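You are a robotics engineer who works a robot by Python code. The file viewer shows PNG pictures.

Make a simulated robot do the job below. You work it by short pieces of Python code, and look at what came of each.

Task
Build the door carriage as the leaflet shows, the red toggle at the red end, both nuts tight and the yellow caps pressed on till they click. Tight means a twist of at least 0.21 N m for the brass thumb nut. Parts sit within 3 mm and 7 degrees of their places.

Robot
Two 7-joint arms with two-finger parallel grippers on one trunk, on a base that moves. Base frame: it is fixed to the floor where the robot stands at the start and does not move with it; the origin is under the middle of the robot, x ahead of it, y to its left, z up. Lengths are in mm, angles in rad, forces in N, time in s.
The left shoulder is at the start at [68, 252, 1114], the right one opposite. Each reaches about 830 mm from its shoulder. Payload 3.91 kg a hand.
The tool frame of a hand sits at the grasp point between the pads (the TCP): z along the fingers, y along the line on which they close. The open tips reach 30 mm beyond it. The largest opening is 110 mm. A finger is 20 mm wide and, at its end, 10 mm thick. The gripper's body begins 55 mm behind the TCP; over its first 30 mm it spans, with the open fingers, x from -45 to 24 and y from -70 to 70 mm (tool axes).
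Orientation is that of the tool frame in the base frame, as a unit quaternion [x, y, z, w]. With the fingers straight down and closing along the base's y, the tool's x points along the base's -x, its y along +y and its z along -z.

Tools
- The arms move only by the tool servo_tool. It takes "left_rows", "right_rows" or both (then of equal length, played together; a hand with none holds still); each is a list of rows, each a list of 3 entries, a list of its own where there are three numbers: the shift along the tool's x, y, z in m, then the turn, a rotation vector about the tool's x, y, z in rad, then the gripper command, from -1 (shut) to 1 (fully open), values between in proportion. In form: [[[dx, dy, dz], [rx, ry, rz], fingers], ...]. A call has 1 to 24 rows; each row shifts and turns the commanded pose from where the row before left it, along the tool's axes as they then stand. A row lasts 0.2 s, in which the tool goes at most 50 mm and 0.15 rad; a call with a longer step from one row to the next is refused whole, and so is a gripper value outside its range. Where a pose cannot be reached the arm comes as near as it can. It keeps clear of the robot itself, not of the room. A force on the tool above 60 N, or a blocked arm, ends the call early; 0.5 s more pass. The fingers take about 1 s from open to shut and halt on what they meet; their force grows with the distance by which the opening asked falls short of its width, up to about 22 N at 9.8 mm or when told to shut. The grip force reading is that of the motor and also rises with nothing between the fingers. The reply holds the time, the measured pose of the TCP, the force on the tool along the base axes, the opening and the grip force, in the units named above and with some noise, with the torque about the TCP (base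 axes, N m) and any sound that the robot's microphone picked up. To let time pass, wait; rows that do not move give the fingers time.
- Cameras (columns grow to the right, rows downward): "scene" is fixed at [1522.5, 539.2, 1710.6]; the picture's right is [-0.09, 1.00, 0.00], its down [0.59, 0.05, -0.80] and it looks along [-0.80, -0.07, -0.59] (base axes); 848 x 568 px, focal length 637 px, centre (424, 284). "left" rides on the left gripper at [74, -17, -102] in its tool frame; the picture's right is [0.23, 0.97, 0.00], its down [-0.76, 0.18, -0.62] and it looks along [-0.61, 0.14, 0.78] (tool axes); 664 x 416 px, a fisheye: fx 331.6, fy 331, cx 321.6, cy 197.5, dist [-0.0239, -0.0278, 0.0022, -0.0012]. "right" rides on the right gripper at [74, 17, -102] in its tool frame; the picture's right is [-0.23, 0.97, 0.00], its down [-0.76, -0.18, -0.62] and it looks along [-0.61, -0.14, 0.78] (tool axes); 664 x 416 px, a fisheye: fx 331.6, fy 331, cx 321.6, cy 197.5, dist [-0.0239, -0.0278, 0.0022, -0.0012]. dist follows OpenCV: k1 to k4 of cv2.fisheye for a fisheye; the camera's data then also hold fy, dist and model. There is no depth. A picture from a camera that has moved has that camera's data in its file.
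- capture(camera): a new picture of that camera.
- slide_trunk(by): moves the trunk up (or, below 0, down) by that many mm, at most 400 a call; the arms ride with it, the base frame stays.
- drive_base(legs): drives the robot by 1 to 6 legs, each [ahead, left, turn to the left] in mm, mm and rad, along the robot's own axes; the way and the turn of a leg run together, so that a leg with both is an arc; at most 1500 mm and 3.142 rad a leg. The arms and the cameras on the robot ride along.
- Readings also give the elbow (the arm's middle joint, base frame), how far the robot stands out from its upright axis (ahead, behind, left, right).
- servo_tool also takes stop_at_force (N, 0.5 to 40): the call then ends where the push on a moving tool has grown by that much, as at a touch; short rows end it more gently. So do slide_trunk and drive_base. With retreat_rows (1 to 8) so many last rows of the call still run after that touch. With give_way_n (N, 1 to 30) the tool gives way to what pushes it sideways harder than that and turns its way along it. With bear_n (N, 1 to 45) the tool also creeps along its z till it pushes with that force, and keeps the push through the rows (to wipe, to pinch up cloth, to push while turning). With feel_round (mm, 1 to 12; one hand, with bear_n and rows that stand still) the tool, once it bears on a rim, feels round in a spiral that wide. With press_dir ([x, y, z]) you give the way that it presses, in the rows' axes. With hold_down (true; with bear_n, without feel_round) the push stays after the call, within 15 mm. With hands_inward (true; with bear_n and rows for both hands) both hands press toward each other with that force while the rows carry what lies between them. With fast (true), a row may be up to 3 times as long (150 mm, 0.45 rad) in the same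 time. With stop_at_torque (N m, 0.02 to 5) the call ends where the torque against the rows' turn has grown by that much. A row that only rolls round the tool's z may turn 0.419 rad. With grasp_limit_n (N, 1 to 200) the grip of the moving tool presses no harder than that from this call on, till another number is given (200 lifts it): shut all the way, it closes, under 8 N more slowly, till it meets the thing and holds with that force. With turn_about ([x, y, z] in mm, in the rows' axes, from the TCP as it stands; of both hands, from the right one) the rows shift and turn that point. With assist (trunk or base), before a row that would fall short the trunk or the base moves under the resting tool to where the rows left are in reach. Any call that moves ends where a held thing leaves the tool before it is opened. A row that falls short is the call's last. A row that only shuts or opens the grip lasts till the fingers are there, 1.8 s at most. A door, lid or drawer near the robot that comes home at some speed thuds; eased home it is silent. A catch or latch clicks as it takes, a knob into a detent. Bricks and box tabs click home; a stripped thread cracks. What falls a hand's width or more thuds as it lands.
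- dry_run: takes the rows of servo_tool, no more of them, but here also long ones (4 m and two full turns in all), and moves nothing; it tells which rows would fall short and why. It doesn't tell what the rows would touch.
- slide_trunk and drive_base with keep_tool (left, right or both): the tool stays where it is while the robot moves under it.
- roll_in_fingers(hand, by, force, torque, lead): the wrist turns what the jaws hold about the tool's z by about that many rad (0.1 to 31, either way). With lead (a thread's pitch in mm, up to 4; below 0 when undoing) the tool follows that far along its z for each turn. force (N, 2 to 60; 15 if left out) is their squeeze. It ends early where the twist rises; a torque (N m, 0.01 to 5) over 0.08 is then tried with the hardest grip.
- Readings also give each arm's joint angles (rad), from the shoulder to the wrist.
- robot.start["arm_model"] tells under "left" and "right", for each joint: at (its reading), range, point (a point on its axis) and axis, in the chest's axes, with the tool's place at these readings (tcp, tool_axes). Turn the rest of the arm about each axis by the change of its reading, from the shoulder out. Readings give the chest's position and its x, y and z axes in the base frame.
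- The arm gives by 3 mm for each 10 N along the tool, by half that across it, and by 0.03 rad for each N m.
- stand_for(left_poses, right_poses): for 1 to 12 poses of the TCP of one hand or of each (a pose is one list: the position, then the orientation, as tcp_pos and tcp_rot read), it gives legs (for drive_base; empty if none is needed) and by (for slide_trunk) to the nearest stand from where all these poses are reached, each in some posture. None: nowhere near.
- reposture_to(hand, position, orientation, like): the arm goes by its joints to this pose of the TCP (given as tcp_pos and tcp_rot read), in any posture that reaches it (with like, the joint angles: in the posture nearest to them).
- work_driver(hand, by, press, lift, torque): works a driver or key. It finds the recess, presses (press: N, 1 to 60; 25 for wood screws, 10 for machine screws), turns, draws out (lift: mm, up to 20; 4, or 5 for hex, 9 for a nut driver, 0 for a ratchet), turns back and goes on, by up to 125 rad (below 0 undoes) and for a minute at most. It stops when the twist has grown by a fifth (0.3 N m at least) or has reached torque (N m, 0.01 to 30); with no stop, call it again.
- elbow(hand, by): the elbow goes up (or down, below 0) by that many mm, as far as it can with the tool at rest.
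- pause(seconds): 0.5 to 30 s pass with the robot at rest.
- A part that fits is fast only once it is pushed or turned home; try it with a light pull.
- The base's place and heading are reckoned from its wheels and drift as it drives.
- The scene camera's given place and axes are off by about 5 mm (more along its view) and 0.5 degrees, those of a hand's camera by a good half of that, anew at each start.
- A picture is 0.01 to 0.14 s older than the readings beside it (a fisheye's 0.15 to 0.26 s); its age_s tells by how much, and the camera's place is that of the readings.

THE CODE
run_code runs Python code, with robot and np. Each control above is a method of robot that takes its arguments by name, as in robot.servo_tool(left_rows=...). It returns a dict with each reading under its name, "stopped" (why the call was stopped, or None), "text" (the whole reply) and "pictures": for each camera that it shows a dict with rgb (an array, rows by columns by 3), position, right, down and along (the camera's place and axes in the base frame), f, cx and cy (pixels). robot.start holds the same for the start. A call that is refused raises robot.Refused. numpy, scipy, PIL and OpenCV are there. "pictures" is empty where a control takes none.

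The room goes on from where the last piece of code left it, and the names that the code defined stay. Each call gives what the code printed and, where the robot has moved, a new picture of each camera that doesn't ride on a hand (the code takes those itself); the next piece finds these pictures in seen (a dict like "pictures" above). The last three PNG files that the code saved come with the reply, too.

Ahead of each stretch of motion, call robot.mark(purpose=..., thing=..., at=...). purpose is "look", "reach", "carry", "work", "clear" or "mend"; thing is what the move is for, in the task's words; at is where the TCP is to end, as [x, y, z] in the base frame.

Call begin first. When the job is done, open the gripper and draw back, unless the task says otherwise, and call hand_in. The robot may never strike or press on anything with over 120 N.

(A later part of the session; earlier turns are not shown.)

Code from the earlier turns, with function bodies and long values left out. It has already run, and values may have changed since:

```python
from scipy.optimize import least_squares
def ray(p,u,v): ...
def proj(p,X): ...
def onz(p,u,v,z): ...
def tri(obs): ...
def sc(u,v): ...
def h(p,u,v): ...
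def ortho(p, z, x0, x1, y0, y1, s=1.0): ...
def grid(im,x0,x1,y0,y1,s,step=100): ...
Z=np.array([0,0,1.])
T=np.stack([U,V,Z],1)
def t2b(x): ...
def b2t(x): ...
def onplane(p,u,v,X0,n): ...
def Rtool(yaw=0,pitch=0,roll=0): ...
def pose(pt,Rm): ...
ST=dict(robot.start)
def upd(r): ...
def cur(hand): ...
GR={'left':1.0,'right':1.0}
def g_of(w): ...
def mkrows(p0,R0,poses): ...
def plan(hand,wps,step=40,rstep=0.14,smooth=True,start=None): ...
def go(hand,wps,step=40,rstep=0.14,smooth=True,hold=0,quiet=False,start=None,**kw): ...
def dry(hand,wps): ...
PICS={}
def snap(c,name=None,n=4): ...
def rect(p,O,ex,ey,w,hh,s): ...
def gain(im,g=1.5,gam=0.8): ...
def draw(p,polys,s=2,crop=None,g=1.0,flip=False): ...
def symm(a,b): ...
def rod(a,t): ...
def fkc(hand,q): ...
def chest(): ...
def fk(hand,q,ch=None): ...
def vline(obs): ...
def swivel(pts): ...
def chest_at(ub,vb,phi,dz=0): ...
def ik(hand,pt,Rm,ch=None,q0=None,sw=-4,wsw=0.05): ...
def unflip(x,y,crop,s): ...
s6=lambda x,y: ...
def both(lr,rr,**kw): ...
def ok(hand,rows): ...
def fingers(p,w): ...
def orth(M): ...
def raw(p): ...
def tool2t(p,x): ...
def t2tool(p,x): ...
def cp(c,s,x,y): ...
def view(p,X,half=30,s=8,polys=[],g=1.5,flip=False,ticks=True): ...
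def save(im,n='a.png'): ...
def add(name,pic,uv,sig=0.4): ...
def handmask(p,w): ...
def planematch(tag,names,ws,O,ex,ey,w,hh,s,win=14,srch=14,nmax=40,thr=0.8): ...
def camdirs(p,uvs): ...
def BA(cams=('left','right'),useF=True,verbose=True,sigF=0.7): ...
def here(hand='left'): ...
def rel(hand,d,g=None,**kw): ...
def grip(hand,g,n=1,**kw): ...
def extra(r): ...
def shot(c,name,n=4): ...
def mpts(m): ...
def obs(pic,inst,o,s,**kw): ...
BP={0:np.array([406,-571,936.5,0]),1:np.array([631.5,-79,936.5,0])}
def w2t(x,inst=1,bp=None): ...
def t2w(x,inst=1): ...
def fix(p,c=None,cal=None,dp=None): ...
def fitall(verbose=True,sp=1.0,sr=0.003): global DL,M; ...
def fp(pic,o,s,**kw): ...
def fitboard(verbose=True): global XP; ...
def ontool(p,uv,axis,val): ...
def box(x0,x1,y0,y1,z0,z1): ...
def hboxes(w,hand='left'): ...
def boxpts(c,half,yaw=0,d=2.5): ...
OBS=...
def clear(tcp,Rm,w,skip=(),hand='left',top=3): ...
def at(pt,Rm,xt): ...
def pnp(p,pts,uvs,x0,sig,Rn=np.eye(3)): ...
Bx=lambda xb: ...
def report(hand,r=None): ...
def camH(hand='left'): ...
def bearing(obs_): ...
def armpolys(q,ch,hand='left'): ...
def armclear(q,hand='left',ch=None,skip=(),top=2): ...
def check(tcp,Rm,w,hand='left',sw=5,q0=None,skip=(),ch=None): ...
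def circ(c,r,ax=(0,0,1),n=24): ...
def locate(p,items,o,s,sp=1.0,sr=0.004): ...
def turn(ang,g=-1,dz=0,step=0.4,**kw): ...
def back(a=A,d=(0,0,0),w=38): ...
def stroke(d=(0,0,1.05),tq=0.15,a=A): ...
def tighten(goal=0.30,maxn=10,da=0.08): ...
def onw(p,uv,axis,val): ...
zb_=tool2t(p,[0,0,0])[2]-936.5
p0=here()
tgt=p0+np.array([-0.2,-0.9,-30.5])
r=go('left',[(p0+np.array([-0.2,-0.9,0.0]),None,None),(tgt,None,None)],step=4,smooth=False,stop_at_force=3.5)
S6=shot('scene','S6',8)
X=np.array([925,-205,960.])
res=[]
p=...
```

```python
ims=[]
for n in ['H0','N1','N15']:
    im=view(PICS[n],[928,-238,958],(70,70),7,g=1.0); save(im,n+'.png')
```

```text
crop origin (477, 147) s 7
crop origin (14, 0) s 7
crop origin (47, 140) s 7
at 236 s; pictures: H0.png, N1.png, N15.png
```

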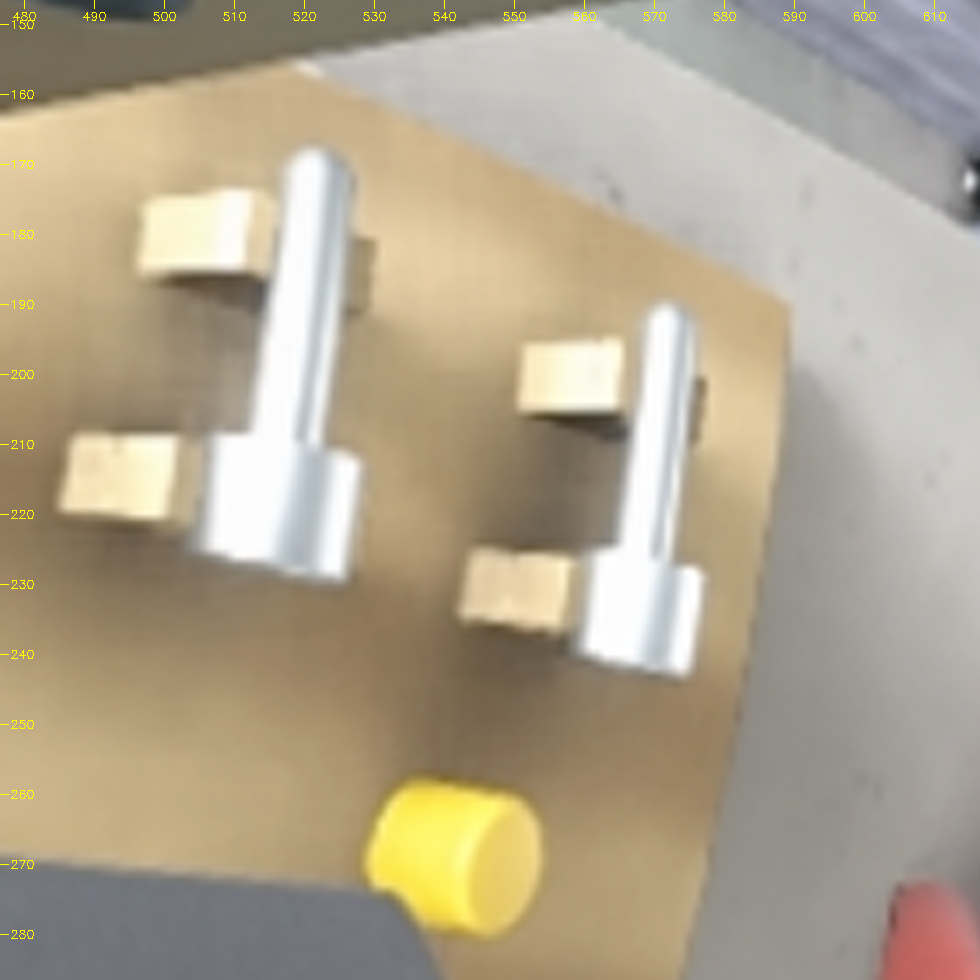

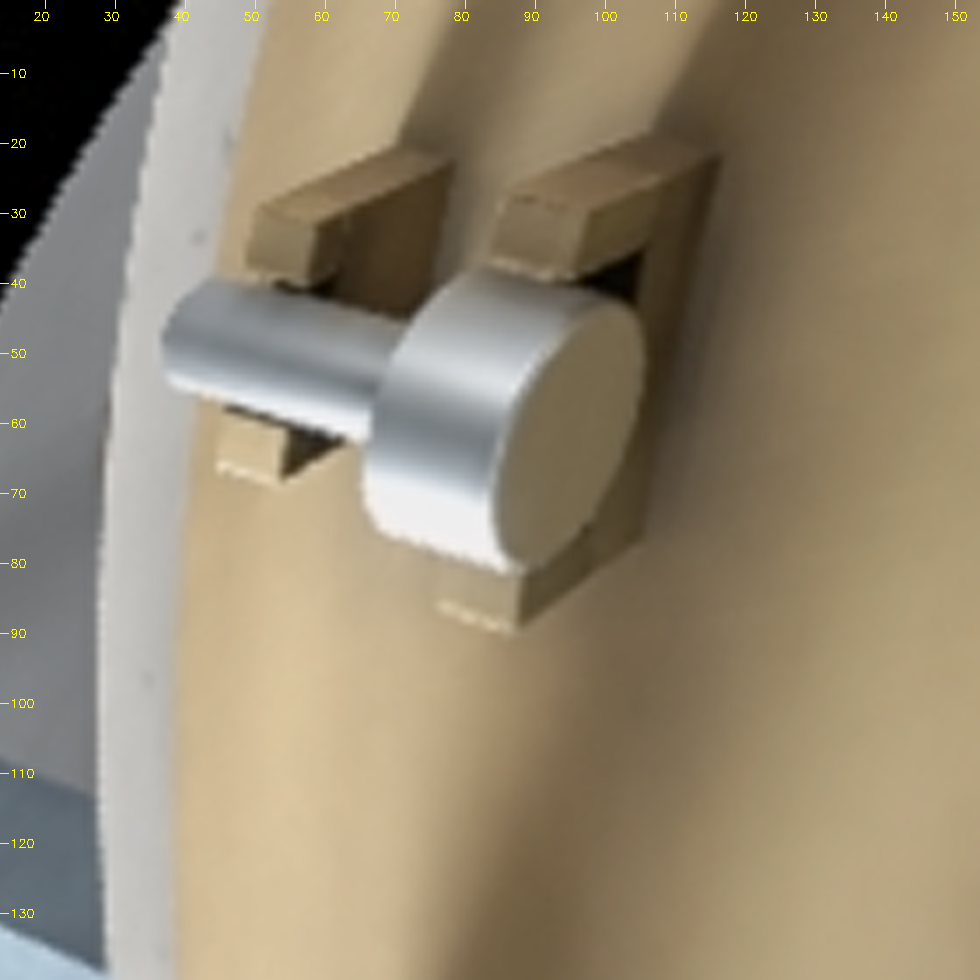

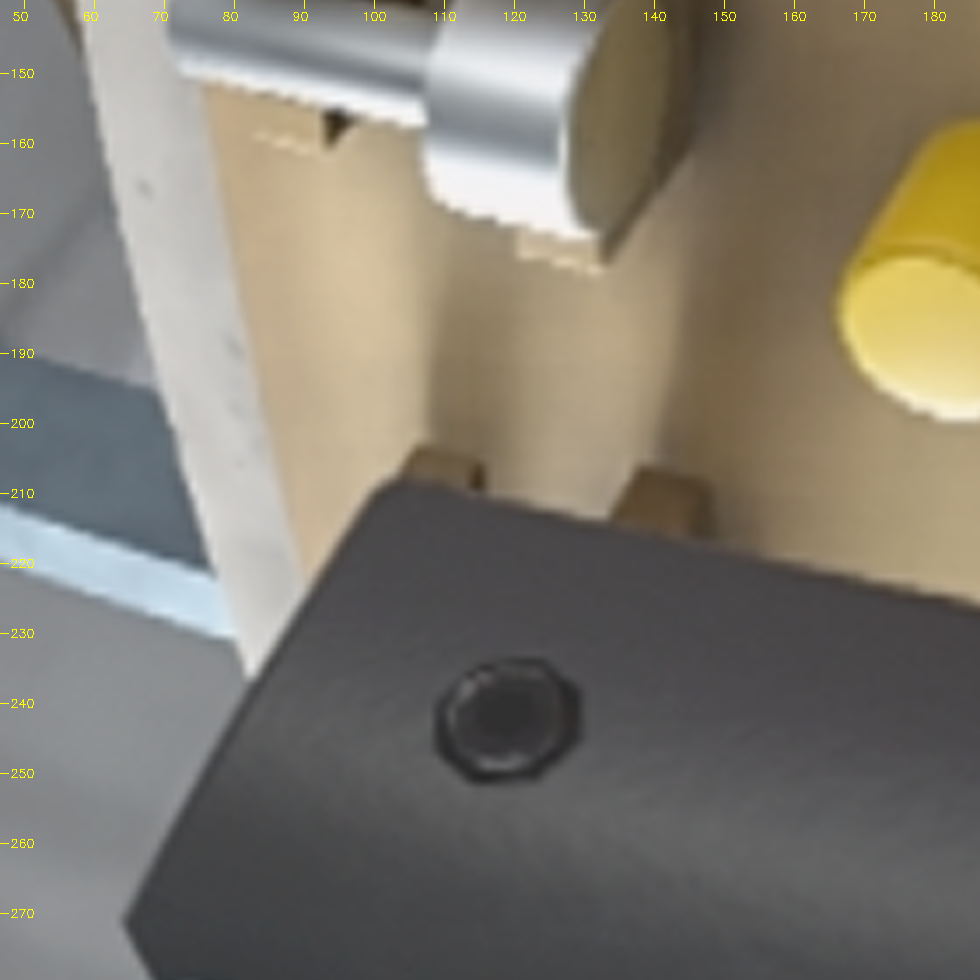

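```python
print({k:(v.round(1) if hasattr(v,'round') else v) for k,v in XP.items()})
p=PICS['N1']; o=(14,0); s=7
print('dp' in p, 'dp' in PICS['H0'])
zb=936.5
def oz(p,o,s,xy,z): return b2t(onz(p,*cp(o,s,*xy),z))
def op(p,o,s,xy,ax,val):
    O,d=ray(p,*cp(o,s,*xy)); O=b2t(O); d=b2t(d); return O+d*(val-O[ax])/d[ax]
a=oz(p,o,s,(722,157),zb); b=oz(p,o,s,(652,133),zb); c=oz(p,o,s,(643,537),zb)
print(a,b,c)
for n,xy in dict(otf=(590,210),itf=(578,277),fl=(642,250),otf2=(515,632),top=(497,480),bot=(643,380),lft=(600,293),rgt=(520,572)).items(): print(n,op(p,o,s,xy,0,a[0]).round(1))
a2=oz(p,o,s,(455,162),zb); print('shaft cradle',a2,oz(p,o,s,(402,147),zb), op(p,o,s,(318,225),0,a2[0]),op(p,o,s,(305,285),0,a2[0]),op(p,o,s,(280,482),0,a2[0]),op(p,o,s,(287,425),0,a2[0]))
p=PICS['H0']; o=(477,147)
a=oz(p,o,s,(60,512),zb); b=oz(p,o,s,(72,433),zb); print(a,b,op(p,o,s,(168,518),1,a[1]))
a=oz(p,o,s,(458,620),zb); b=oz(p,o,s,(470,550),zb); print(a,b,op(p,o,s,(565,632),1,a[1]))
```

```text
{'stG': array([ 633.3, -129.6,  999.5]), 'coG': array([ 633.3, -129.6,  979.6]), 'plfG': array([ 598.8, -198.7,  937.8]), 'plrG': array([ 666.3, -199.5,  937.8]), 'holerG': array([ 641.2, -180.1,  953.7]), 'holerR': array([643.5,  16.5, 953.7]), 'rMO': array([667. ,  -4.9, 938. ]), 'rEO': array([667.5,  35.3, 938. ]), 'rMI': array([648.7,  -4.7, 938. ]), 'bc': array([703.2,  19.5, 936.8]), 'cap1': array([752.2,   1.5, 952.4]), 'g1': array([830.4,   1.5, 953.1]), 'h1': array([752. , -56.4, 945.9]), 'h2': array([750.5, -87.4, 945.7]), 'h3': array([ 748.6, -121.7,  946.7]), 'h4': array([ 747.5, -153.7,  946.7]), 'bp1': array([896.9, -77.6, 988.2]), 'bp2': array([ 880.8, -107.5,  989.1]), 'bartop': array([ 938.3, -108.3, 1085.9]), 'barh1': array([ 939.5, -107.7, 1045.2]), 'barh2': array([ 939.3, -107.9, 1024.6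]), 'barh3': array([ 938.4, -108.2, 1005. ]), 'togtop': array([ 940.4,  -26.8, 1025.1]), 'togh': array([941.7, -26.7, 951.4]), 'blkA': array([ 867.9, -113.7,  960. ]), 'blkB': array([ 879.5, -120.3,  959.8]), 'peg': array([740.4, -19.7, 943.1]), 'g2': array([958.5, -67. , 954.5]), 'barh0': array([ 936.5, -108.5,  952.4]), 'sB0': array([ 930.1, -127. ,  947.8]), 'sB1': array([931. , -87.9, 947.7]), 'sB2': array([948.6, -88.9, 950. ]), 'sB0b': array([ 930.4, -127.4,  933.1]), 'sB1b': array([932.2, -88.5, 933.6]), 'nut1': array([ 806.1, -196.5,  951.3]), 'nut2': array([ 825. , -289.9,  951.5]), 'cap2': array([ 888.9, -256.2,  951.9]), 'sF': array([739. , -41.5, 950. ]), 'sK': array([765.9, -42.6, 940.8])}
False False
[ 918.791 -222.46   936.5  ] [ 925.479 -223.239  936.5  ] [ 920.003 -193.433  936.5  ]
otf [ 918.8 -222.6  952.7]
itf [ 918.8 -218.1  952.7]
fl [ 918.8 -217.9  945. ]
otf2 [ 918.8 -194.2  955.1]
top [ 918.8 -206.6  959.2]
bot [ 918.8 -207.6  941.8]
lft [ 918.8 -216.1  949.5]
rgt [ 918.8 -198.5  955.2]
shaft cradle [ 944.522 -218.716  936.5  ] [ 950.784 -219.282  936.5  ] [ 944.522 -218.574  953.034] [ 944.522 -214.36   953.571] [ 944.522 -199.845  954.119] [ 944.522 -204.059  953.838]
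[ 918.41  -193.754  936.5  ] [ 926.455 -193.8    936.5  ] [ 918.649 -193.754  954.452]
[ 915.286 -259.268  936.5  ] [ 923.513 -259.594  936.5  ] [ 915.291 -259.268  954.882]
at 236 s; pictures: none, as the robot has not moved
```

```python
ims=[view(PICS[n],[930,-208,955],(40,40),8,g=1.0) for n in ['K1','H1']]
save(np.hstack(ims),'a.png')
ims=[view(PICS[n],[930,-208,955],(40,40),8,g=1.0) for n in ['K2','N0']]
save(np.hstack(ims),'b.png')
ims=[view(PICS[n],[925,-273,955],(50,50),7,g=1.0) for n in ['N14','N15']]
save(np.hstack(ims),'c.png')
```

```text
crop origin (153, 148) s 8
crop origin (498, 204) s 8
crop origin (29, 0) s 8
crop origin (53, 40) s 8
crop origin (83, 89) s 7
crop origin (64, 104) s 7
at 236 s; pictures: a.png, b.png, c.png
```

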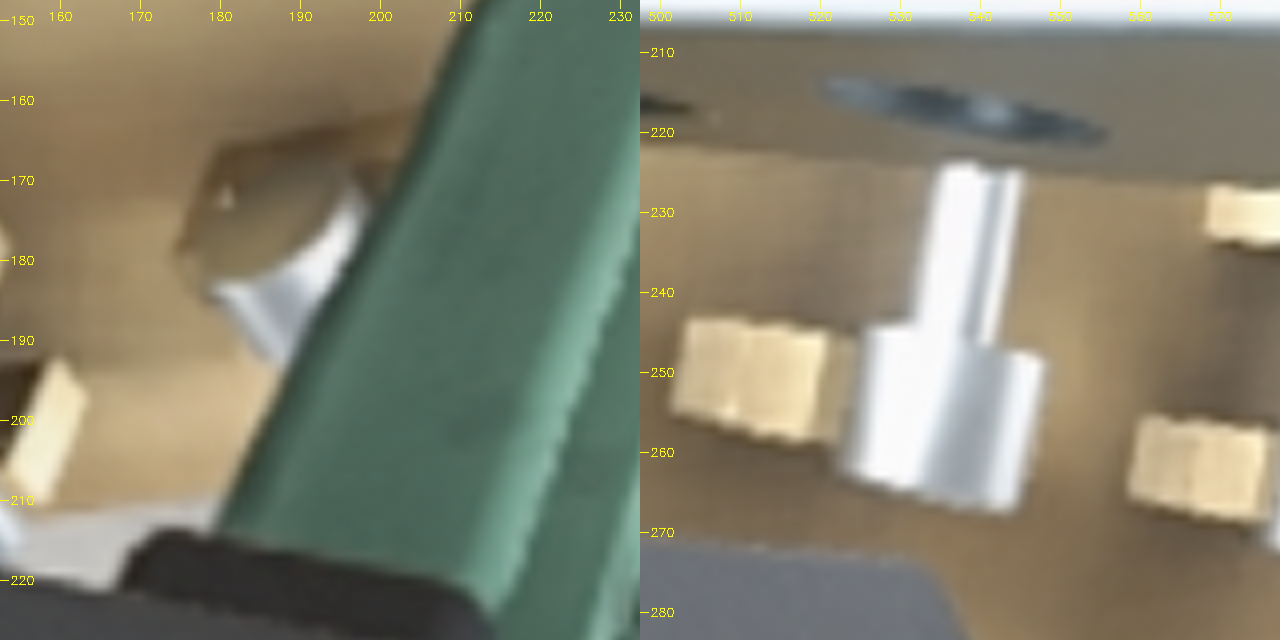

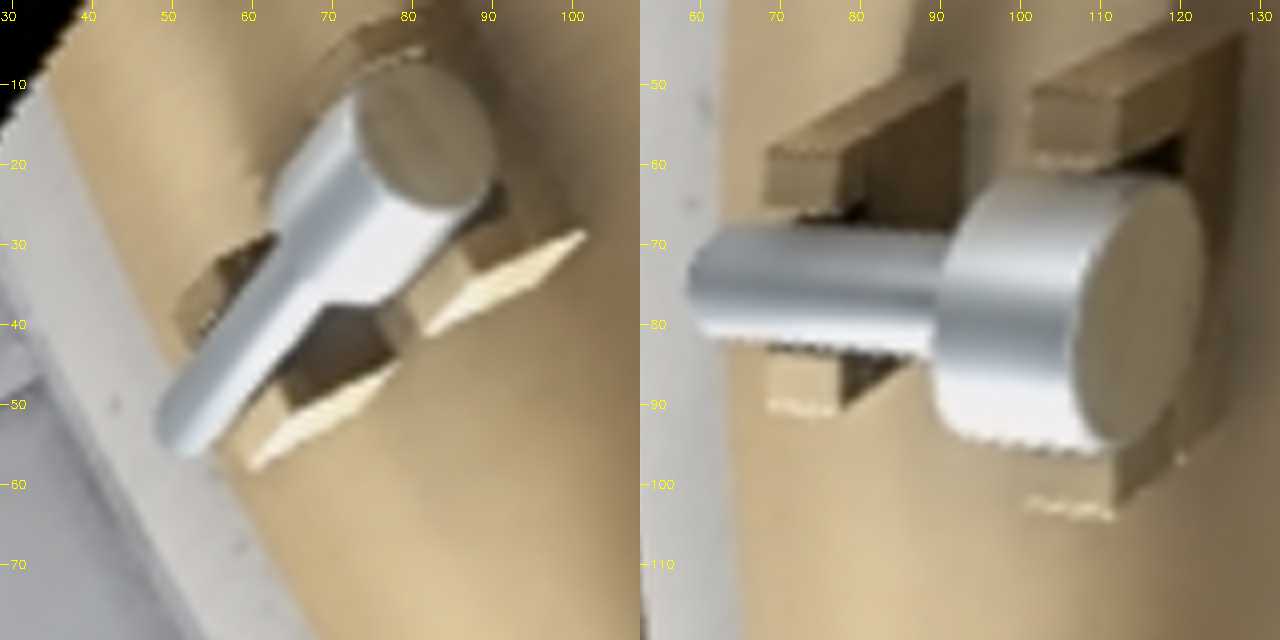

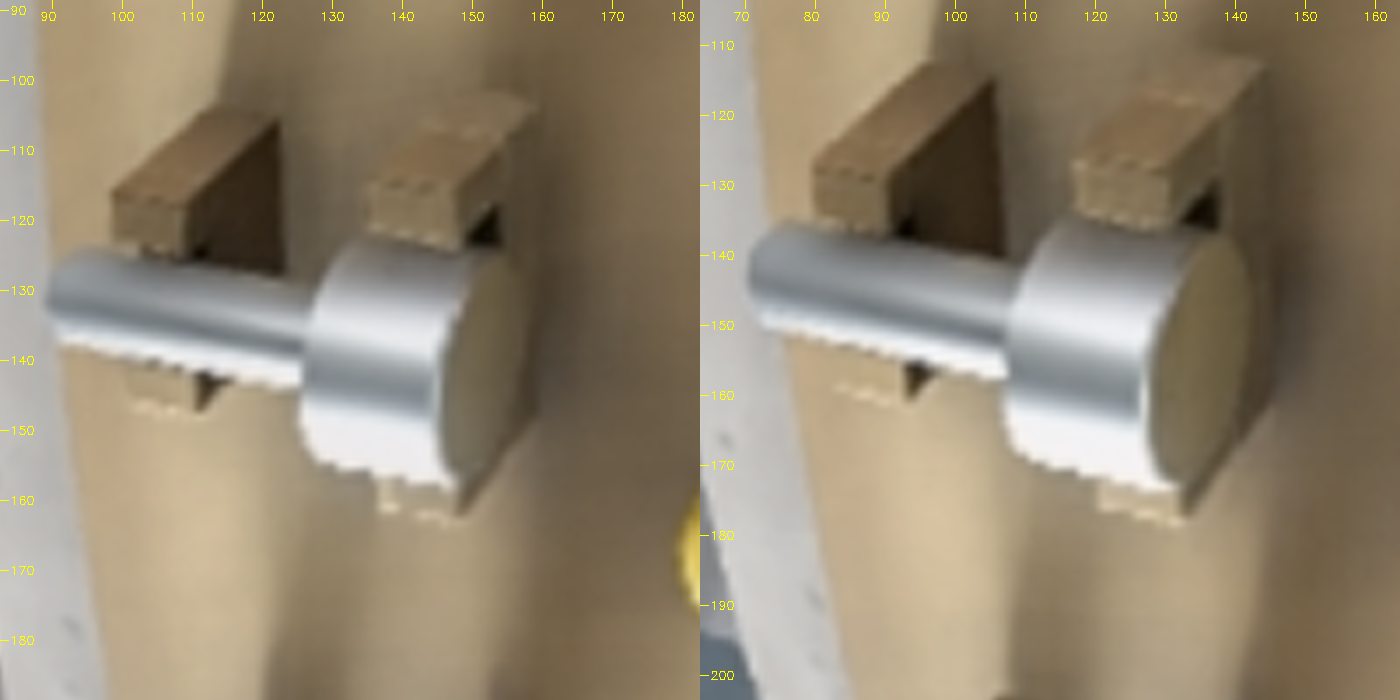

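```python
PO={}
def po(pic,inst,o,s,xo,pts,**cur_):
    d=PO.setdefault((pic,inst),{'pts':{},'cur':{}})
    for k,uv in pts.items(): d['pts'][k]=cp(o,s,uv[0]-xo,uv[1])
    for k,l in cur_.items(): d['cur'][k]=[cp(o,s,x-xo,y) for x,y in l]
# key: cradle(1/2) side(m/p) kind(b bottom,o top outer,i top inner,l floor) end(f/k)
po('N1','B',(14,0),7,0,{'1mbf':(722,157),'1mbk':(652,133),'1mof':(590,210),'1mok':(505,197),'1mif':(578,277),'1mik':(490,260),'1mlf':(642,250),'1pof':(515,632),'1pok':(437,608),'1pbf':(643,537),'2mbf':(455,162),'2mbk':(402,147),'2mof':(318,225),'2mok':(255,210),'2mif':(305,285),'2pof':(280,482),'2pok':(216,470)},
   face=[(497,480),(643,380),(600,296),(520,572),(540,355),(610,495),(632,315),(495,530)],sho=[(365,480),(385,385),(430,310),(375,528)],sh=[(250,283),(380,318),(200,398),(350,438)],tip=[(162,345)])
po('N0','B',(53,40),8,640,{'1mbf':(1246,33),'1mof':(1122,97),'1mok':(1030,92),'1mif':(1118,165),'1mik':(1028,162),'1mlf':(1184,135),'1pof':(1114,520),'1pok':(1025,507),'1pbf':(1226,422),'2mbf':(966,85),'2mof':(840,155),'2mok':(768,152),'2mif':(838,208),'2mik':(764,206),'2pof':(840,415),'2pok':(768,410)},
   face=[(1076,320),(1204,270),(1160,176),(1115,448),(1095,225),(1180,385)],sho=[(935,350),(950,240),(990,185),(945,420)],sh=[(760,226),(920,232),(740,338),(910,357)],tip=[(688,280)])
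po('K2','B',(29,0),8,0,{'1pbf':(586,234),'1pof':(468,288),'1pok':(424,338),'1pbk':(542,286),'2pbf':(400,360),'2pof':(288,418),'2pok':(247,470),'2mof':(220,260),'2mok':(175,315)},
   face=[(357,110),(380,180),(440,208),(495,165),(470,85),(410,62)],sho=[(272,215),(350,305)],sh=[(250,270),(180,370),(290,340),(225,420)],tip=[(172,450)])
po('H0','B',(477,147),7,0,{'1pbf':(60,512),'1pbk':(72,433),'1pof':(168,518),'1pok':(178,436),'2pbf':(137,272),'2pbk':(147,200),'2pof':(243,265),'2pok':(252,192)},hd=[(207,500),(353,520)],face=[(270,565)],sho=[(235,436),(340,452)],sh=[(258,400),(282,220),(328,400),(350,220)],tip=[(320,147)])
po('H0','A',(477,147),7,0,{'1pbf':(458,620),'1pbk':(470,550),'1pof':(565,632),'1pok':(575,557),'2pbf':(517,410),'2pbk':(524,343),'2pof':(620,410),'2pok':(627,342)},hd=[(585,610),(698,620)],face=[(640,667)],sho=[(605,548),(690,568)],tip=[(668,303)],sh=[(624,520),(642,360),(677,520),(692,360)])
po('N14','A',(83,89),7,0,{'1mbf':(538,108),'1mof':(458,190),'1mok':(370,182),'1mif':(458,248),'1mik':(370,235),'1mlf':(500,205),'1pof':(460,522),'1pok':(378,512),'1pbf':(538,420),'2mbf':(278,118),'2mbk':(215,105),'2mof':(187,205),'2mok':(112,192),'2mif':(187,257),'2pof':(200,412),'2pok':(132,405)},
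   face=[(442,385),(452,470),(495,255)],sho=[(302,400),(320,295),(360,245)],sh=[(130,252),(290,280),(100,352),(270,383)],tip=[(46,300)])
po('N15','A',(64,104),7,700,{'1mbf':(1262,65),'1mof':(1170,170),'1mok':(1076,162),'1mif':(1172,228),'1mik':(1078,218),'1mlf':(1220,182),'1pof':(1212,522),'1pok':(1098,507),'1pbf':(1272,405),'2mbf':(995,75),'2mbk':(930,62),'2mof':(890,178),'2mok':(814,165),'2pof':(908,402),'2pok':(835,385)},
   face=[(1148,385),(1175,480),(1225,232),(1250,310),(1170,290)],sho=[(1005,380),(1030,275),(1070,222)],sh=[(830,225),(1000,262),(800,335),(980,372)],tip=[(748,275)])
PN=dict(uA=913,vA=-273,uB=916,vB=-208,z=957,psi=-0.04,rh=9,Lh=12.5,rs=4,L=45,x1=3,x2=29,cw=8,W1=14,W2=9,t=4,zt1=-3,zt2=-2,zb=-20)
def pinpt(m,k):
    i=k[0]; sg=-1 if k[1]=='m' else 1; x=m['x'+i]+(m['cw'] if k[3]=='k' else 0); W=m['W'+i]
    y,z={'b':(W,m['zb']),'o':(W,m['zt'+i]),'i':(W-m['t'],m['zt'+i]),'l':(W-m['t'],-m['rh'])}[k[2]]
    return np.array([x,sg*y,z])
def pin2t(m,inst,x): return np.asarray(x,float)@rod(Z,m['psi']).T+np.array([m['u'+inst],m['v'+inst],m['z']])
def curd(p,X,uv):
    P=proj(p,X@T.T); a=P[:-1]; b=P[1:]; t=np.clip(((uv-a)*(b-a)).sum(1)/((b-a)**2).sum(1),0,1); q=a+(b-a)*t[:,None]; d=np.linalg.norm(q-uv,axis=1); i=d.argmin()
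    e=b[i]-a[i]; w=uv-q[i]
    return d[i]*np.sign(e[0]*w[1]-e[1]*w[0])
def sild(p,c,ax,r,uv):
    o,d=ray(p,*uv); o=b2t(o); d=b2t(d); n=np.cross(d,ax); n/=np.linalg.norm(n)
    return (abs((c-o)@n)-r)*p['f']/np.linalg.norm(c-o)
def fitpins():
    ks=list(PN); pn=sorted({k[0] for k in PO})
    def f(x,full=False):
        m=dict(zip(ks,x)); out=[]
        for j,n in enumerate(pn): fix(PICS[n],dp=x[len(ks)+6*j:len(ks)+6*j+6])
        ax=rod(Z,m['psi'])[:,0]
        for (n,inst),d in PO.items():
            p=PICS[n]
            for k,uv in d['pts'].items(): out+=list(proj(p,t2b(pin2t(m,inst,pinpt(m,k))))-uv)
            for k,l in d['cur'].items():
                for uv in l:
                    if k in('sh','hd'): out.append(sild(p,pin2t(m,inst,[25 if k=='sh' else 6,0,0]),ax,m['rs' if k=='sh' else 'rh'],uv))
                    else:
                        x_,r_={'face':(0,m['rh']),'sho':(m['Lh'],m['rh']),'tip':(m['L'],m['rs']-1.5)}[k]
                        out.append(curd(p,circ(pin2t(m,inst,[x_,0,0]),r_,ax,36),uv))
        return np.concatenate([np.array(out)/0.5,[(m['z']+m['zb']-936.5)/0.5],x[len(ks):]/np.tile(np.repeat([0.9,.004],3),len(pn))])
    x0=np.concatenate([[PN[k] for k in ks],np.zeros(6*len(pn))])
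    r=least_squares(f,x0,x_scale='jac',loss='soft_l1',f_scale=2,max_nfev=25); f(r.x); PN.update(zip(ks,r.x))
    print({k:round(float(v),2) for k,v in PN.items()}, 'rms',np.sqrt(np.mean(r.fun**2))/2)
    for j,n in enumerate(pn): print(n,(r.x[len(ks)+6*j:len(ks)+6*j+6]*[1,1,1,1e3,1e3,1e3]).round(1))
import time; t0=time.time(); fitpins(); print(time.time()-t0)
```

```text
{'uA': 913.4, 'vA': -272.78, 'uB': 916.26, 'vB': -207.55, 'z': 953.6, 'psi': -0.04, 'rh': 8.69, 'Lh': 11.86, 'rs': 3.99, 'L': 41.63, 'x1': 2.41, 'x2': 27.89, 'cw': 7.54, 'W1': 14.7, 'W2': 9.75, 't': 4.62, 'zt1': -0.16, 'zt2': -0.38, 'zb': -17.06} rms 0.5370509365604135
H0 [ 0.6 -0.1 -1.2  1.5 -1.5  0.3]
K2 [ 0.1 -0.3  0.  -3.  -0.4  2.7]
N0 [ 0.   0.8  0.4 -3.5 -1.1  0.2]
N1 [ 0.   0.6 -0.5 -0.9  2.   0.1]
N14 [-0.5 -0.7  0.1 -3.   1.5  0.1]
N15 [-0.3 -0.2  0.9 -2.   0.3  0.5]
7.058526992797852
at 236 s; pictures: none, as the robot has not moved
```

```python
save(draw(PICS['L1'],[],2,g=1.0),'a.png')
save(draw(PICS['lf1'],[],2,g=1.0),'b.png')
save(draw(PICS['N14'],[],2,g=1.2),'c.png')
```

```text
at 236 s; pictures: a.png, b.png, c.png
```

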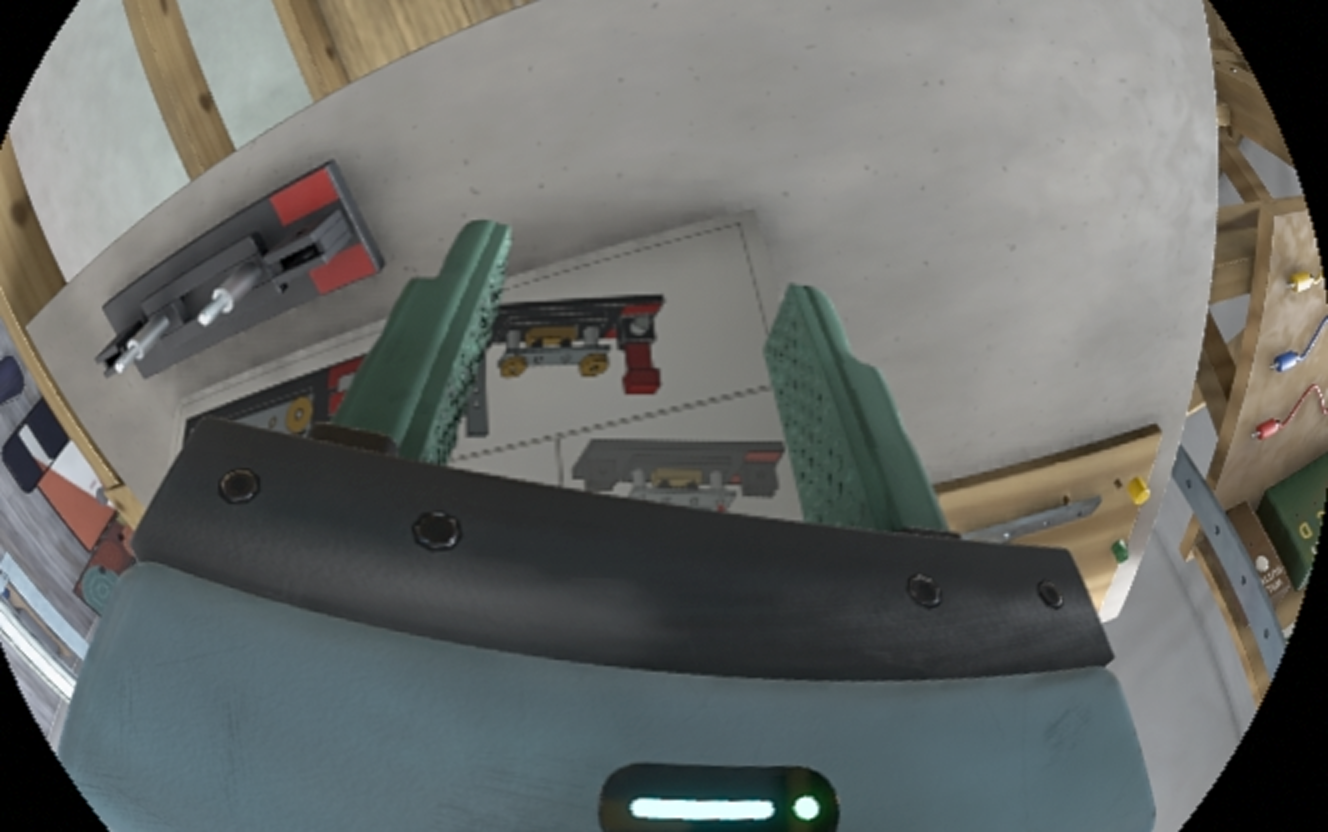

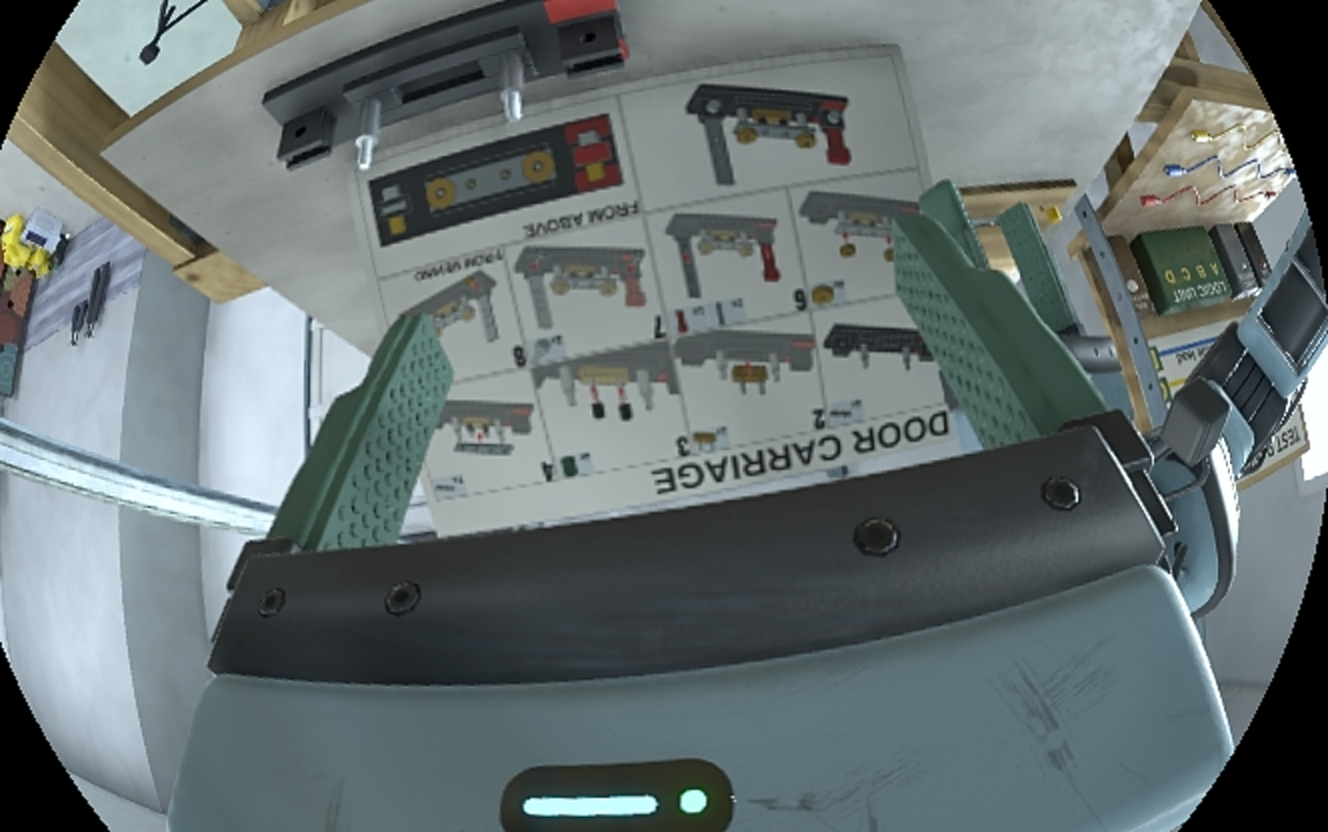

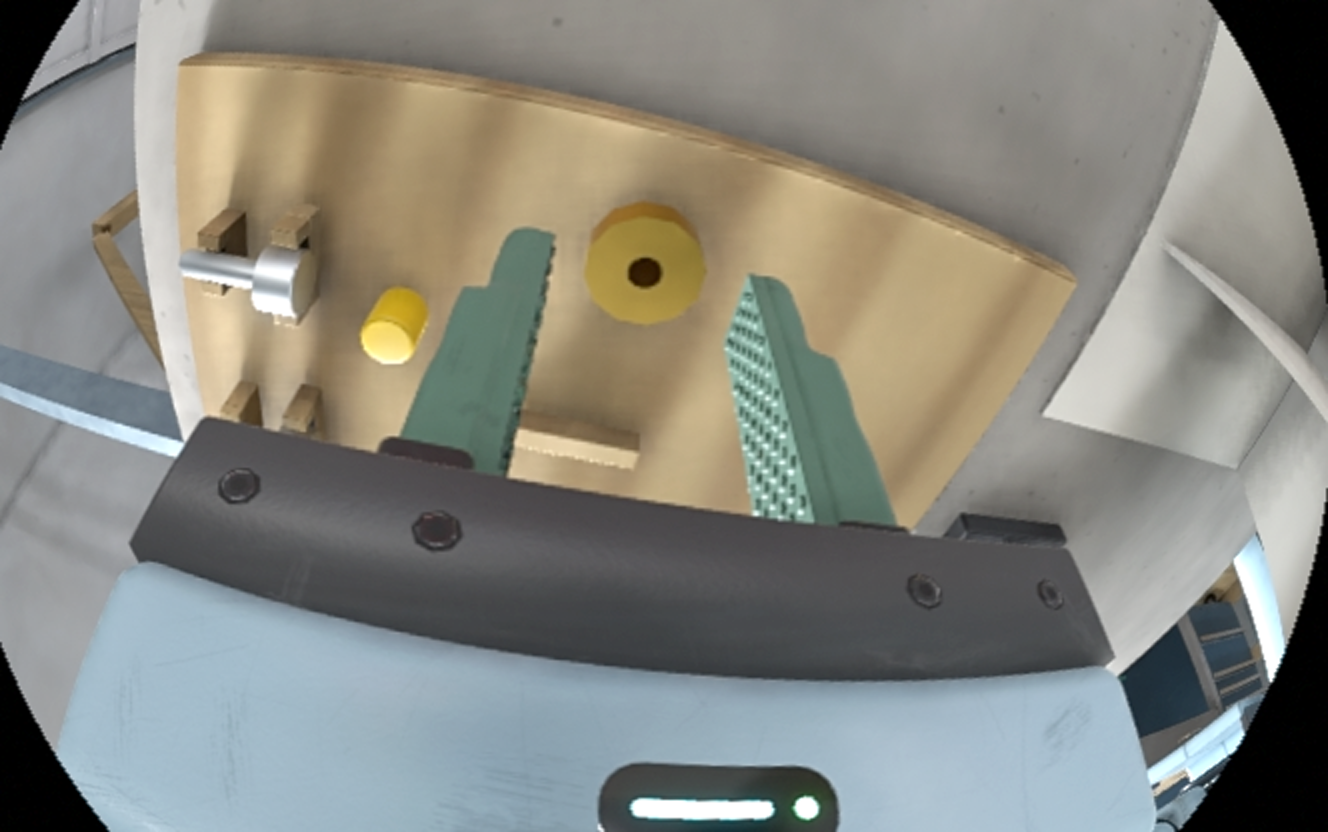

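```python
print(ST['text'])
def handpolys(tcp,Rm,w,hand,names=None):
    out=[]
    for n,b_ in hboxes(w,hand).items():
        if names and n not in names: continue
        out.append((np.array(box(*b_),float)@(T.T@Rm).T+tcp,(255,0,0) if n=='cbox' else (0,255,0)))
    return out
tr,Rr=cur('right'); tr=b2t(tr)
a=view(S6,tr+[0,0,70],(55,55),6,g=1.3); b=view(S6,tr+[0,0,70],(55,55),6,handpolys(tr,Rr,110,'right',['cbox','rail','blue']),g=1.3)
save(np.hstack([a,b]),'a.png')
tl,Rl=cur('left'); tl=b2t(tl)
a=view(S6,tl+[0,0,70],(45,45),7,g=1.3); b=view(S6,tl+[0,0,70],(45,45),7,handpolys(tl,Rl,6,'left',['cbox','rail','blue']),g=1.3)
save(np.hstack([a,b]),'b.png')
```

```text
time_s: 236.4
left_tcp_pos: [514.6, 411.2, 1068.3]
left_tcp_rot: [0.951, -0.309, -0.003, 0.001]
left_force: [-0.2, 0.8, 0.8]
left_moment: [-0.01, 0.0, 0.02]
left_width: 6.0
left_grip_force: 22.2
left_joint angles: [2.485, 0.916, -1.559, 2.18, -1.164, 1.705, -0.072]
left_elbow: [242.8, 549.3, 1207.4]
right_tcp_pos: [797.5, 11.0, 1111.7]
right_tcp_rot: [-0.361, 0.933, 0.0, -0.001]
right_force: [-0.6, -0.6, -0.7]
right_moment: [-0.02, 0.0, 0.01]
right_width: 110.2
right_grip_force: 0.0
right_joint angles: [2.424, 1.122, -1.258, 2.299, -1.007, 1.915, -1.84]
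right_elbow: [901.5, -255.1, 1183.9]
left joints allow a turn about the tool's z of: [2.967, -3.142]
trunk travel left (down, up): [-379.0, 135.0]
robot x, y, heading: [372.2, -5.2, 0.735]
stands out: [444.0, 298.0, 562.0, 608.0]
chest position: [410.8, 28.1, 1124.5]
chest axes: [[0.6497, 0.5901, -0.4792], [-0.6724, 0.7402, 0.0], [0.3548, 0.3222, 0.8777]]
stopped in row 9 (left hand): the force on the tool changed by as much as was asked; the commanded pose now lies on the row's line, as far along as the tool got
crop origin (55, 200) s 6
crop origin (55, 200) s 6
crop origin (357, 152) s 7
crop origin (357, 152) s 7
at 236 s; pictures: a.png, b.png
```

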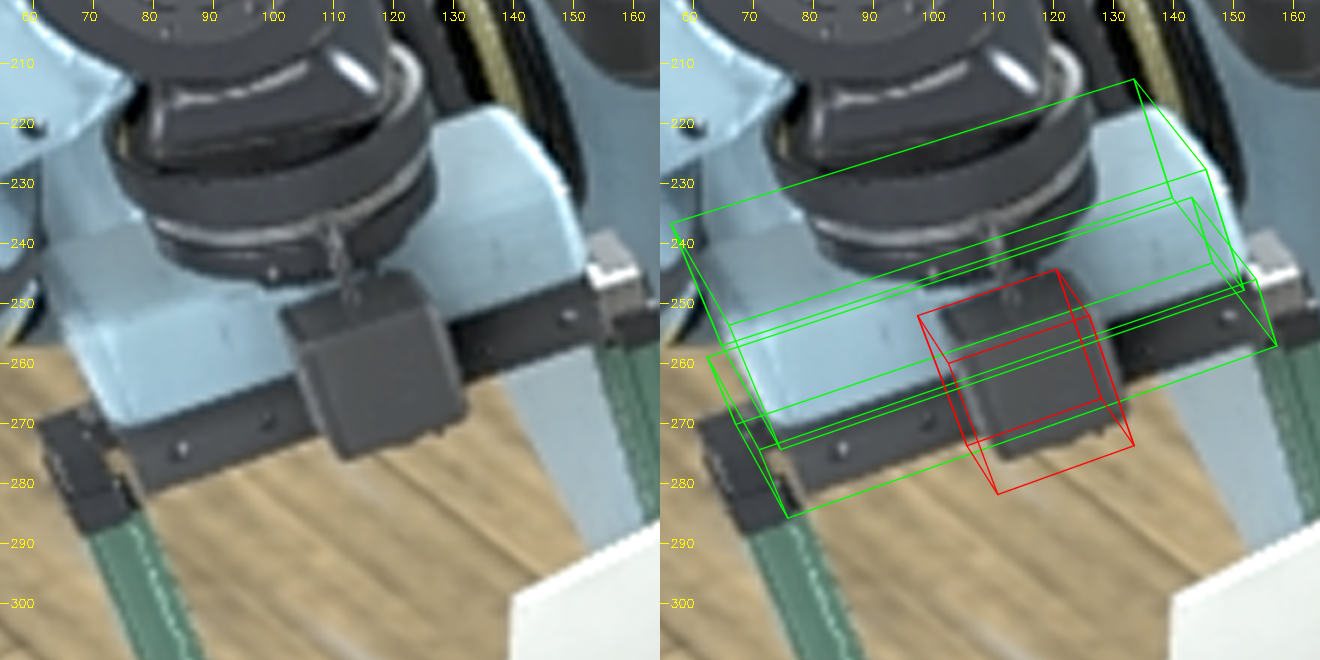

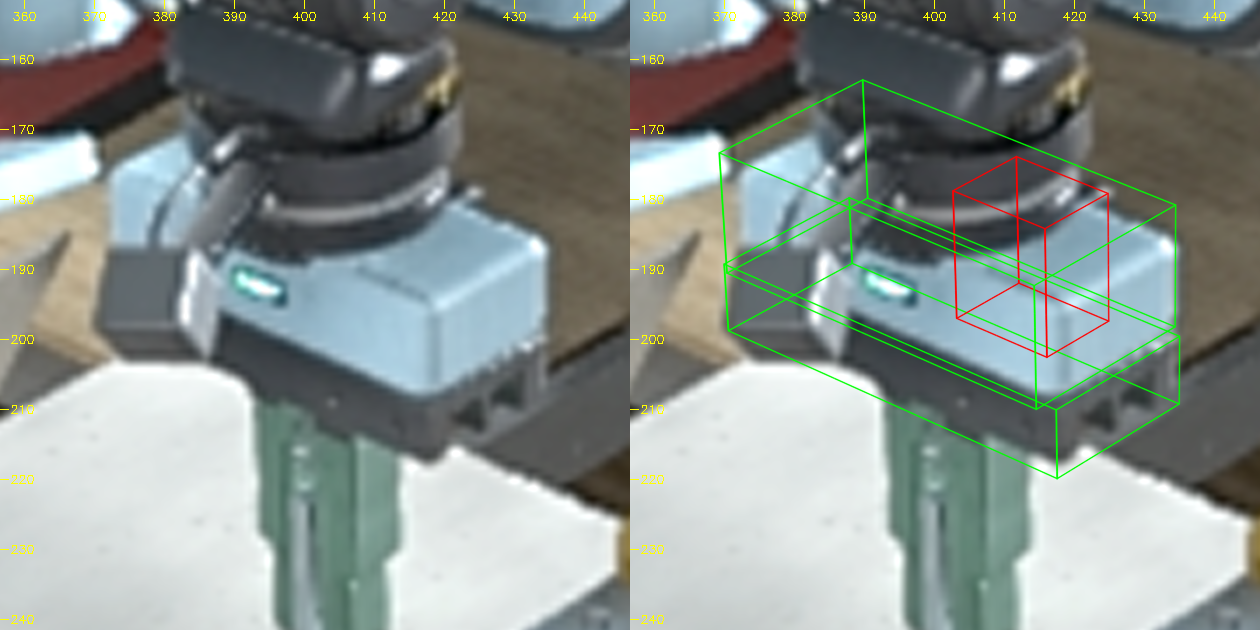

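```python
OBS['bar']=boxpts(w2t([0,-97.7,75.5]),(3,11.5,75.5))
OBS['nutR']=boxpts(w2t([0,47.9,50]),(16,16,12)); OBS['nutG']=boxpts(w2t([0,-47.9,50]),(16,16,12))
OBS['cap2']=boxpts((889,-256,944.5),(7,7,8)); OBS['cap1']=boxpts((752,1.3,944.5),(7,7,8))
for k in ['togS','togH']: print(k,OBS[k].min(0).round(1),OBS[k].max(0).round(1))
psi=np.degrees(PN['psi']); print(psi)
RpA=Rtool(psi)
gA=at(pin2t(PN,'A',[0.5,0,0]),RpA,[0,0,30]); print(gA)
p0=here(); Rn=cur('left')[1]
wps=[(p0+[1,0,30],Rn),(p0+[3,4,64],Rn),(p0+[60,0,68],Rtool(85)),(np.array([800,-215,1100]),Rtool(50)),(gA+[-15,5,45],Rtool(8)),(gA+[0,0,18],RpA)]
q=None
for P,Rm in wps+[(gA,RpA)]:
    q=check(P,Rm,24,sw=5,q0=q)
    check(P,Rm,24,sw=-10,q0=q)
rows=plan('left',[(a,b,g_of(24)) for a,b in wps]); print(len(rows)); print(robot.dry_run(left_rows=rows[:24])['text'])
_,_,pts=fk('left',ST['left_joint angles']); print(swivel(pts))
for n in ['N14','N0','V1','U1']:
    p=PICS[n]; _,_,pts=fk('left',p['q'],p['ch']); print(n,b2t(p['tcp'][0]).round(),swivel(pts),b2t(pts[3]).round(),p['q'])
```

```text
togS [631.8   3.3 938.2] [ 638.8   29.3 1008.2]
togH [ 627.3    0.3 1007.2] [ 643.3   32.3 1027.2]
-2.4851429579647983
[ 913.905 -272.802  983.599]
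q [ 2.61  0.89 -1.62  2.12 -1.08  1.71 -0.11] err 0.0 [(71, 'leaflet', 'wr'), (123, 'leaflet', 'fa')] [(7.6, 'bar', 'tip1'), (10.1, 'bar', 'tip-1'), (11.2, 'leaflet', 'cam')]
q [ 2.27  0.86 -1.21  2.12 -1.17  1.93 -0.  ] err 0.0 [(71, 'leaflet', 'wr'), (100, 'togH', 'el')] [(7.6, 'bar', 'tip1'), (10.1, 'bar', 'tip-1'), (11.2, 'leaflet', 'cam')]
q [ 2.68  0.88 -1.62  2.06 -1.02  1.77 -0.14] err 0.0 [(102, 'leaflet', 'wr'), (142, 'leaflet', 'fa')] [(14.3, 'bar', 'tip1'), (17.8, 'bar', 'tip-1'), (38.3, 'leaflet', 'cam')]
q [ 2.35  0.85 -1.22  2.06 -1.11  1.97 -0.03] err 0.0 [(102, 'leaflet', 'wr'), (118, 'post', 'el')] [(14.3, 'bar', 'tip1'), (17.8, 'bar', 'tip-1'), (38.3, 'leaflet', 'cam')]
q [ 2.64  0.82 -1.65  1.86 -1.09  1.78 -0.37] err 0.0 [(119, 'leaflet', 'wr'), (128, 'post', 'fa2')] [(38.6, 'bar', 'tip1'), (55.3, 'bar', 'fin1'), (56.7, 'leaflet', 'rail')]
q [ 2.35  0.8  -1.27  1.86 -1.21  1.98 -0.28] err 0.0 [(110, 'post', 'el'), (111, 'post', 'fa2')] [(38.6, 'bar', 'tip1'), (55.3, 'bar', 'fin1'), (56.7, 'leaflet', 'rail')]
q [ 2.47  0.62 -1.65  1.45 -1.27  1.76 -1.21] err 0.0 [(108, 'post', 'el'), (109, 'post', 'fa2')] [(115.2, 'leaflet', 'cam'), (123.3, 'bar', 'rail'), (132.2, 'leaflet', 'brk')]
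q [ 2.26  0.61 -1.33  1.45 -1.45  1.94 -1.17] err 0.0 [(88, 'togH', 'el'), (92, 'togH', 'ua')] [(115.2, 'leaflet', 'cam'), (123.3, 'bar', 'rail'), (132.2, 'leaflet', 'brk')]
q [ 2.27  0.3  -1.64  0.86 -1.42  1.69 -2.23] err 0.0 [(68, 'bar', 'el'), (73, 'bar', 'ua')] [(46.1, 'cap2', 'tip1'), (49.2, 'cap2', 'tip-1'), (76.1, 'cap2', 'fin1')]
q [ 2.16  0.29 -1.37  0.86 -1.65  1.8  -2.23] err 0.0 [(50, 'bar', 'el'), (60, 'bar', 'ua')] [(46.1, 'cap2', 'tip1'), (49.2, 'cap2', 'tip-1'), (76.1, 'cap2', 'fin1')]
q [ 2.22  0.24 -1.65  0.73 -1.44  1.65 -2.48] err 0.0 [(43, 'bar', 'el'), (55, 'bar', 'ua')] [(20.9, 'cap2', 'tip1'), (29.6, 'cap2', 'tip-1'), (49.7, 'cap2', 'fin1')]
q [ 2.13  0.24 -1.38  0.73 -1.69  1.75 -2.48] err 0.0 [(29, 'bar', 'el'), (45, 'bar', 'ua')] [(20.9, 'cap2', 'tip1'), (29.6, 'cap2', 'tip-1'), (49.7, 'cap2', 'fin1')]
q [ 2.19  0.25 -1.65  0.76 -1.45  1.63 -2.47] err 0.0 [(40, 'bar', 'el'), (53, 'bar', 'ua')] [(8.5, 'cap2', 'tip1'), (22.6, 'cap2', 'tip-1'), (32.0, 'cap2', 'fin1')]
q [ 2.1   0.25 -1.38  0.76 -1.7   1.73 -2.47] err 0.0 [(26, 'bar', 'el'), (43, 'bar', 'ua')] [(8.5, 'cap2', 'tip1'), (22.6, 'cap2', 'tip-1'), (32.0, 'cap2', 'fin1')]
14
every row is in reach
(np.float64(2.394241784080552), np.float64(1.0))
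N14 [ 826. -292.  992.] (np.float64(-7.723269237683554), np.float64(1.0)) [ 662.  -34. 1130.] [ 2.082  0.428 -1.401  1.314 -1.597  1.742 -0.473]
N0 [ 808. -195.  993.] (np.float64(-1.3760003473202613), np.float64(1.0)) [ 635.   60. 1148.] [ 2.182  0.721 -1.534  1.573 -1.484  1.684 -0.492]
V1 [ 940. -110. 1069.] (np.float64(-7.3280247779011685), np.float64(1.0)) [ 656.  -17. 1181.] [ 2.274  0.475 -1.471  0.665 -1.606  1.834 -1.161]
U1 [ 941.  -27. 1038.] (np.float64(-7.316928458383048), np.float64(1.0)) [ 644.   34. 1163.] [ 2.229  0.637 -1.485  0.721 -1.621  1.784 -1.272]
at 236 s; pictures: scene
```

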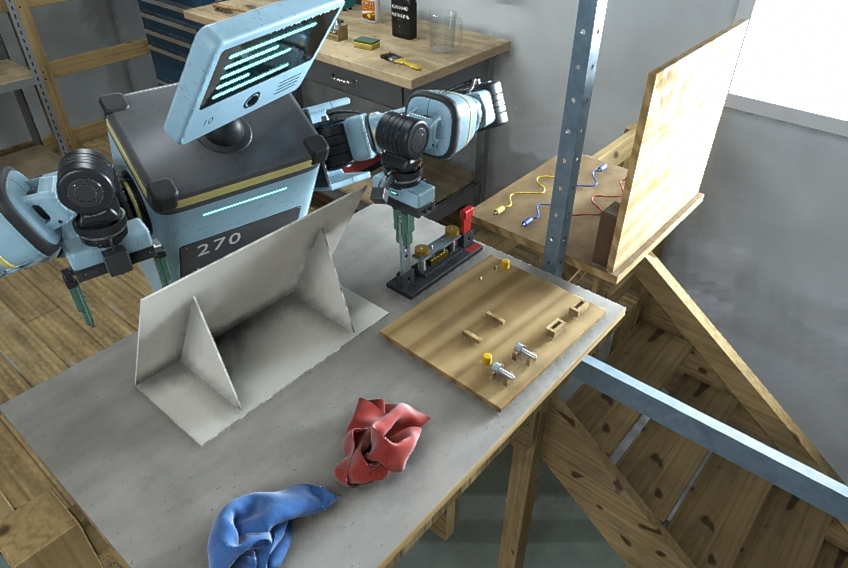

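```python
p=PICS['V1']; _,_,pts=fk('left',p['q'],p['ch']); pts=pts@T; s_,e_,w_=pts[1],pts[3],pts[5]; a_=(pts[4]-w_)/np.linalg.norm(pts[4]-w_)
sp=[(w_,56)]+[(w_+a_*d,58) for d in (85,160)]+[(w_+a_*200,45),((pts[4]+e_)/2,48),(e_,62)]+[(s_+(e_-s_)*k,55) for k in (.25,.5,.75)]
S5=fix(PICS['S5']); cs=b2t(S5['position'])
polys=[(circ(c,r,c-cs),(255,0,0)) for c,r in sp]
save(view(S5,e_,(150,110),4,polys,g=1.1),'a.png')
```

```text
crop origin (317, 38) s 4
at 236 s; pictures: a.png
```

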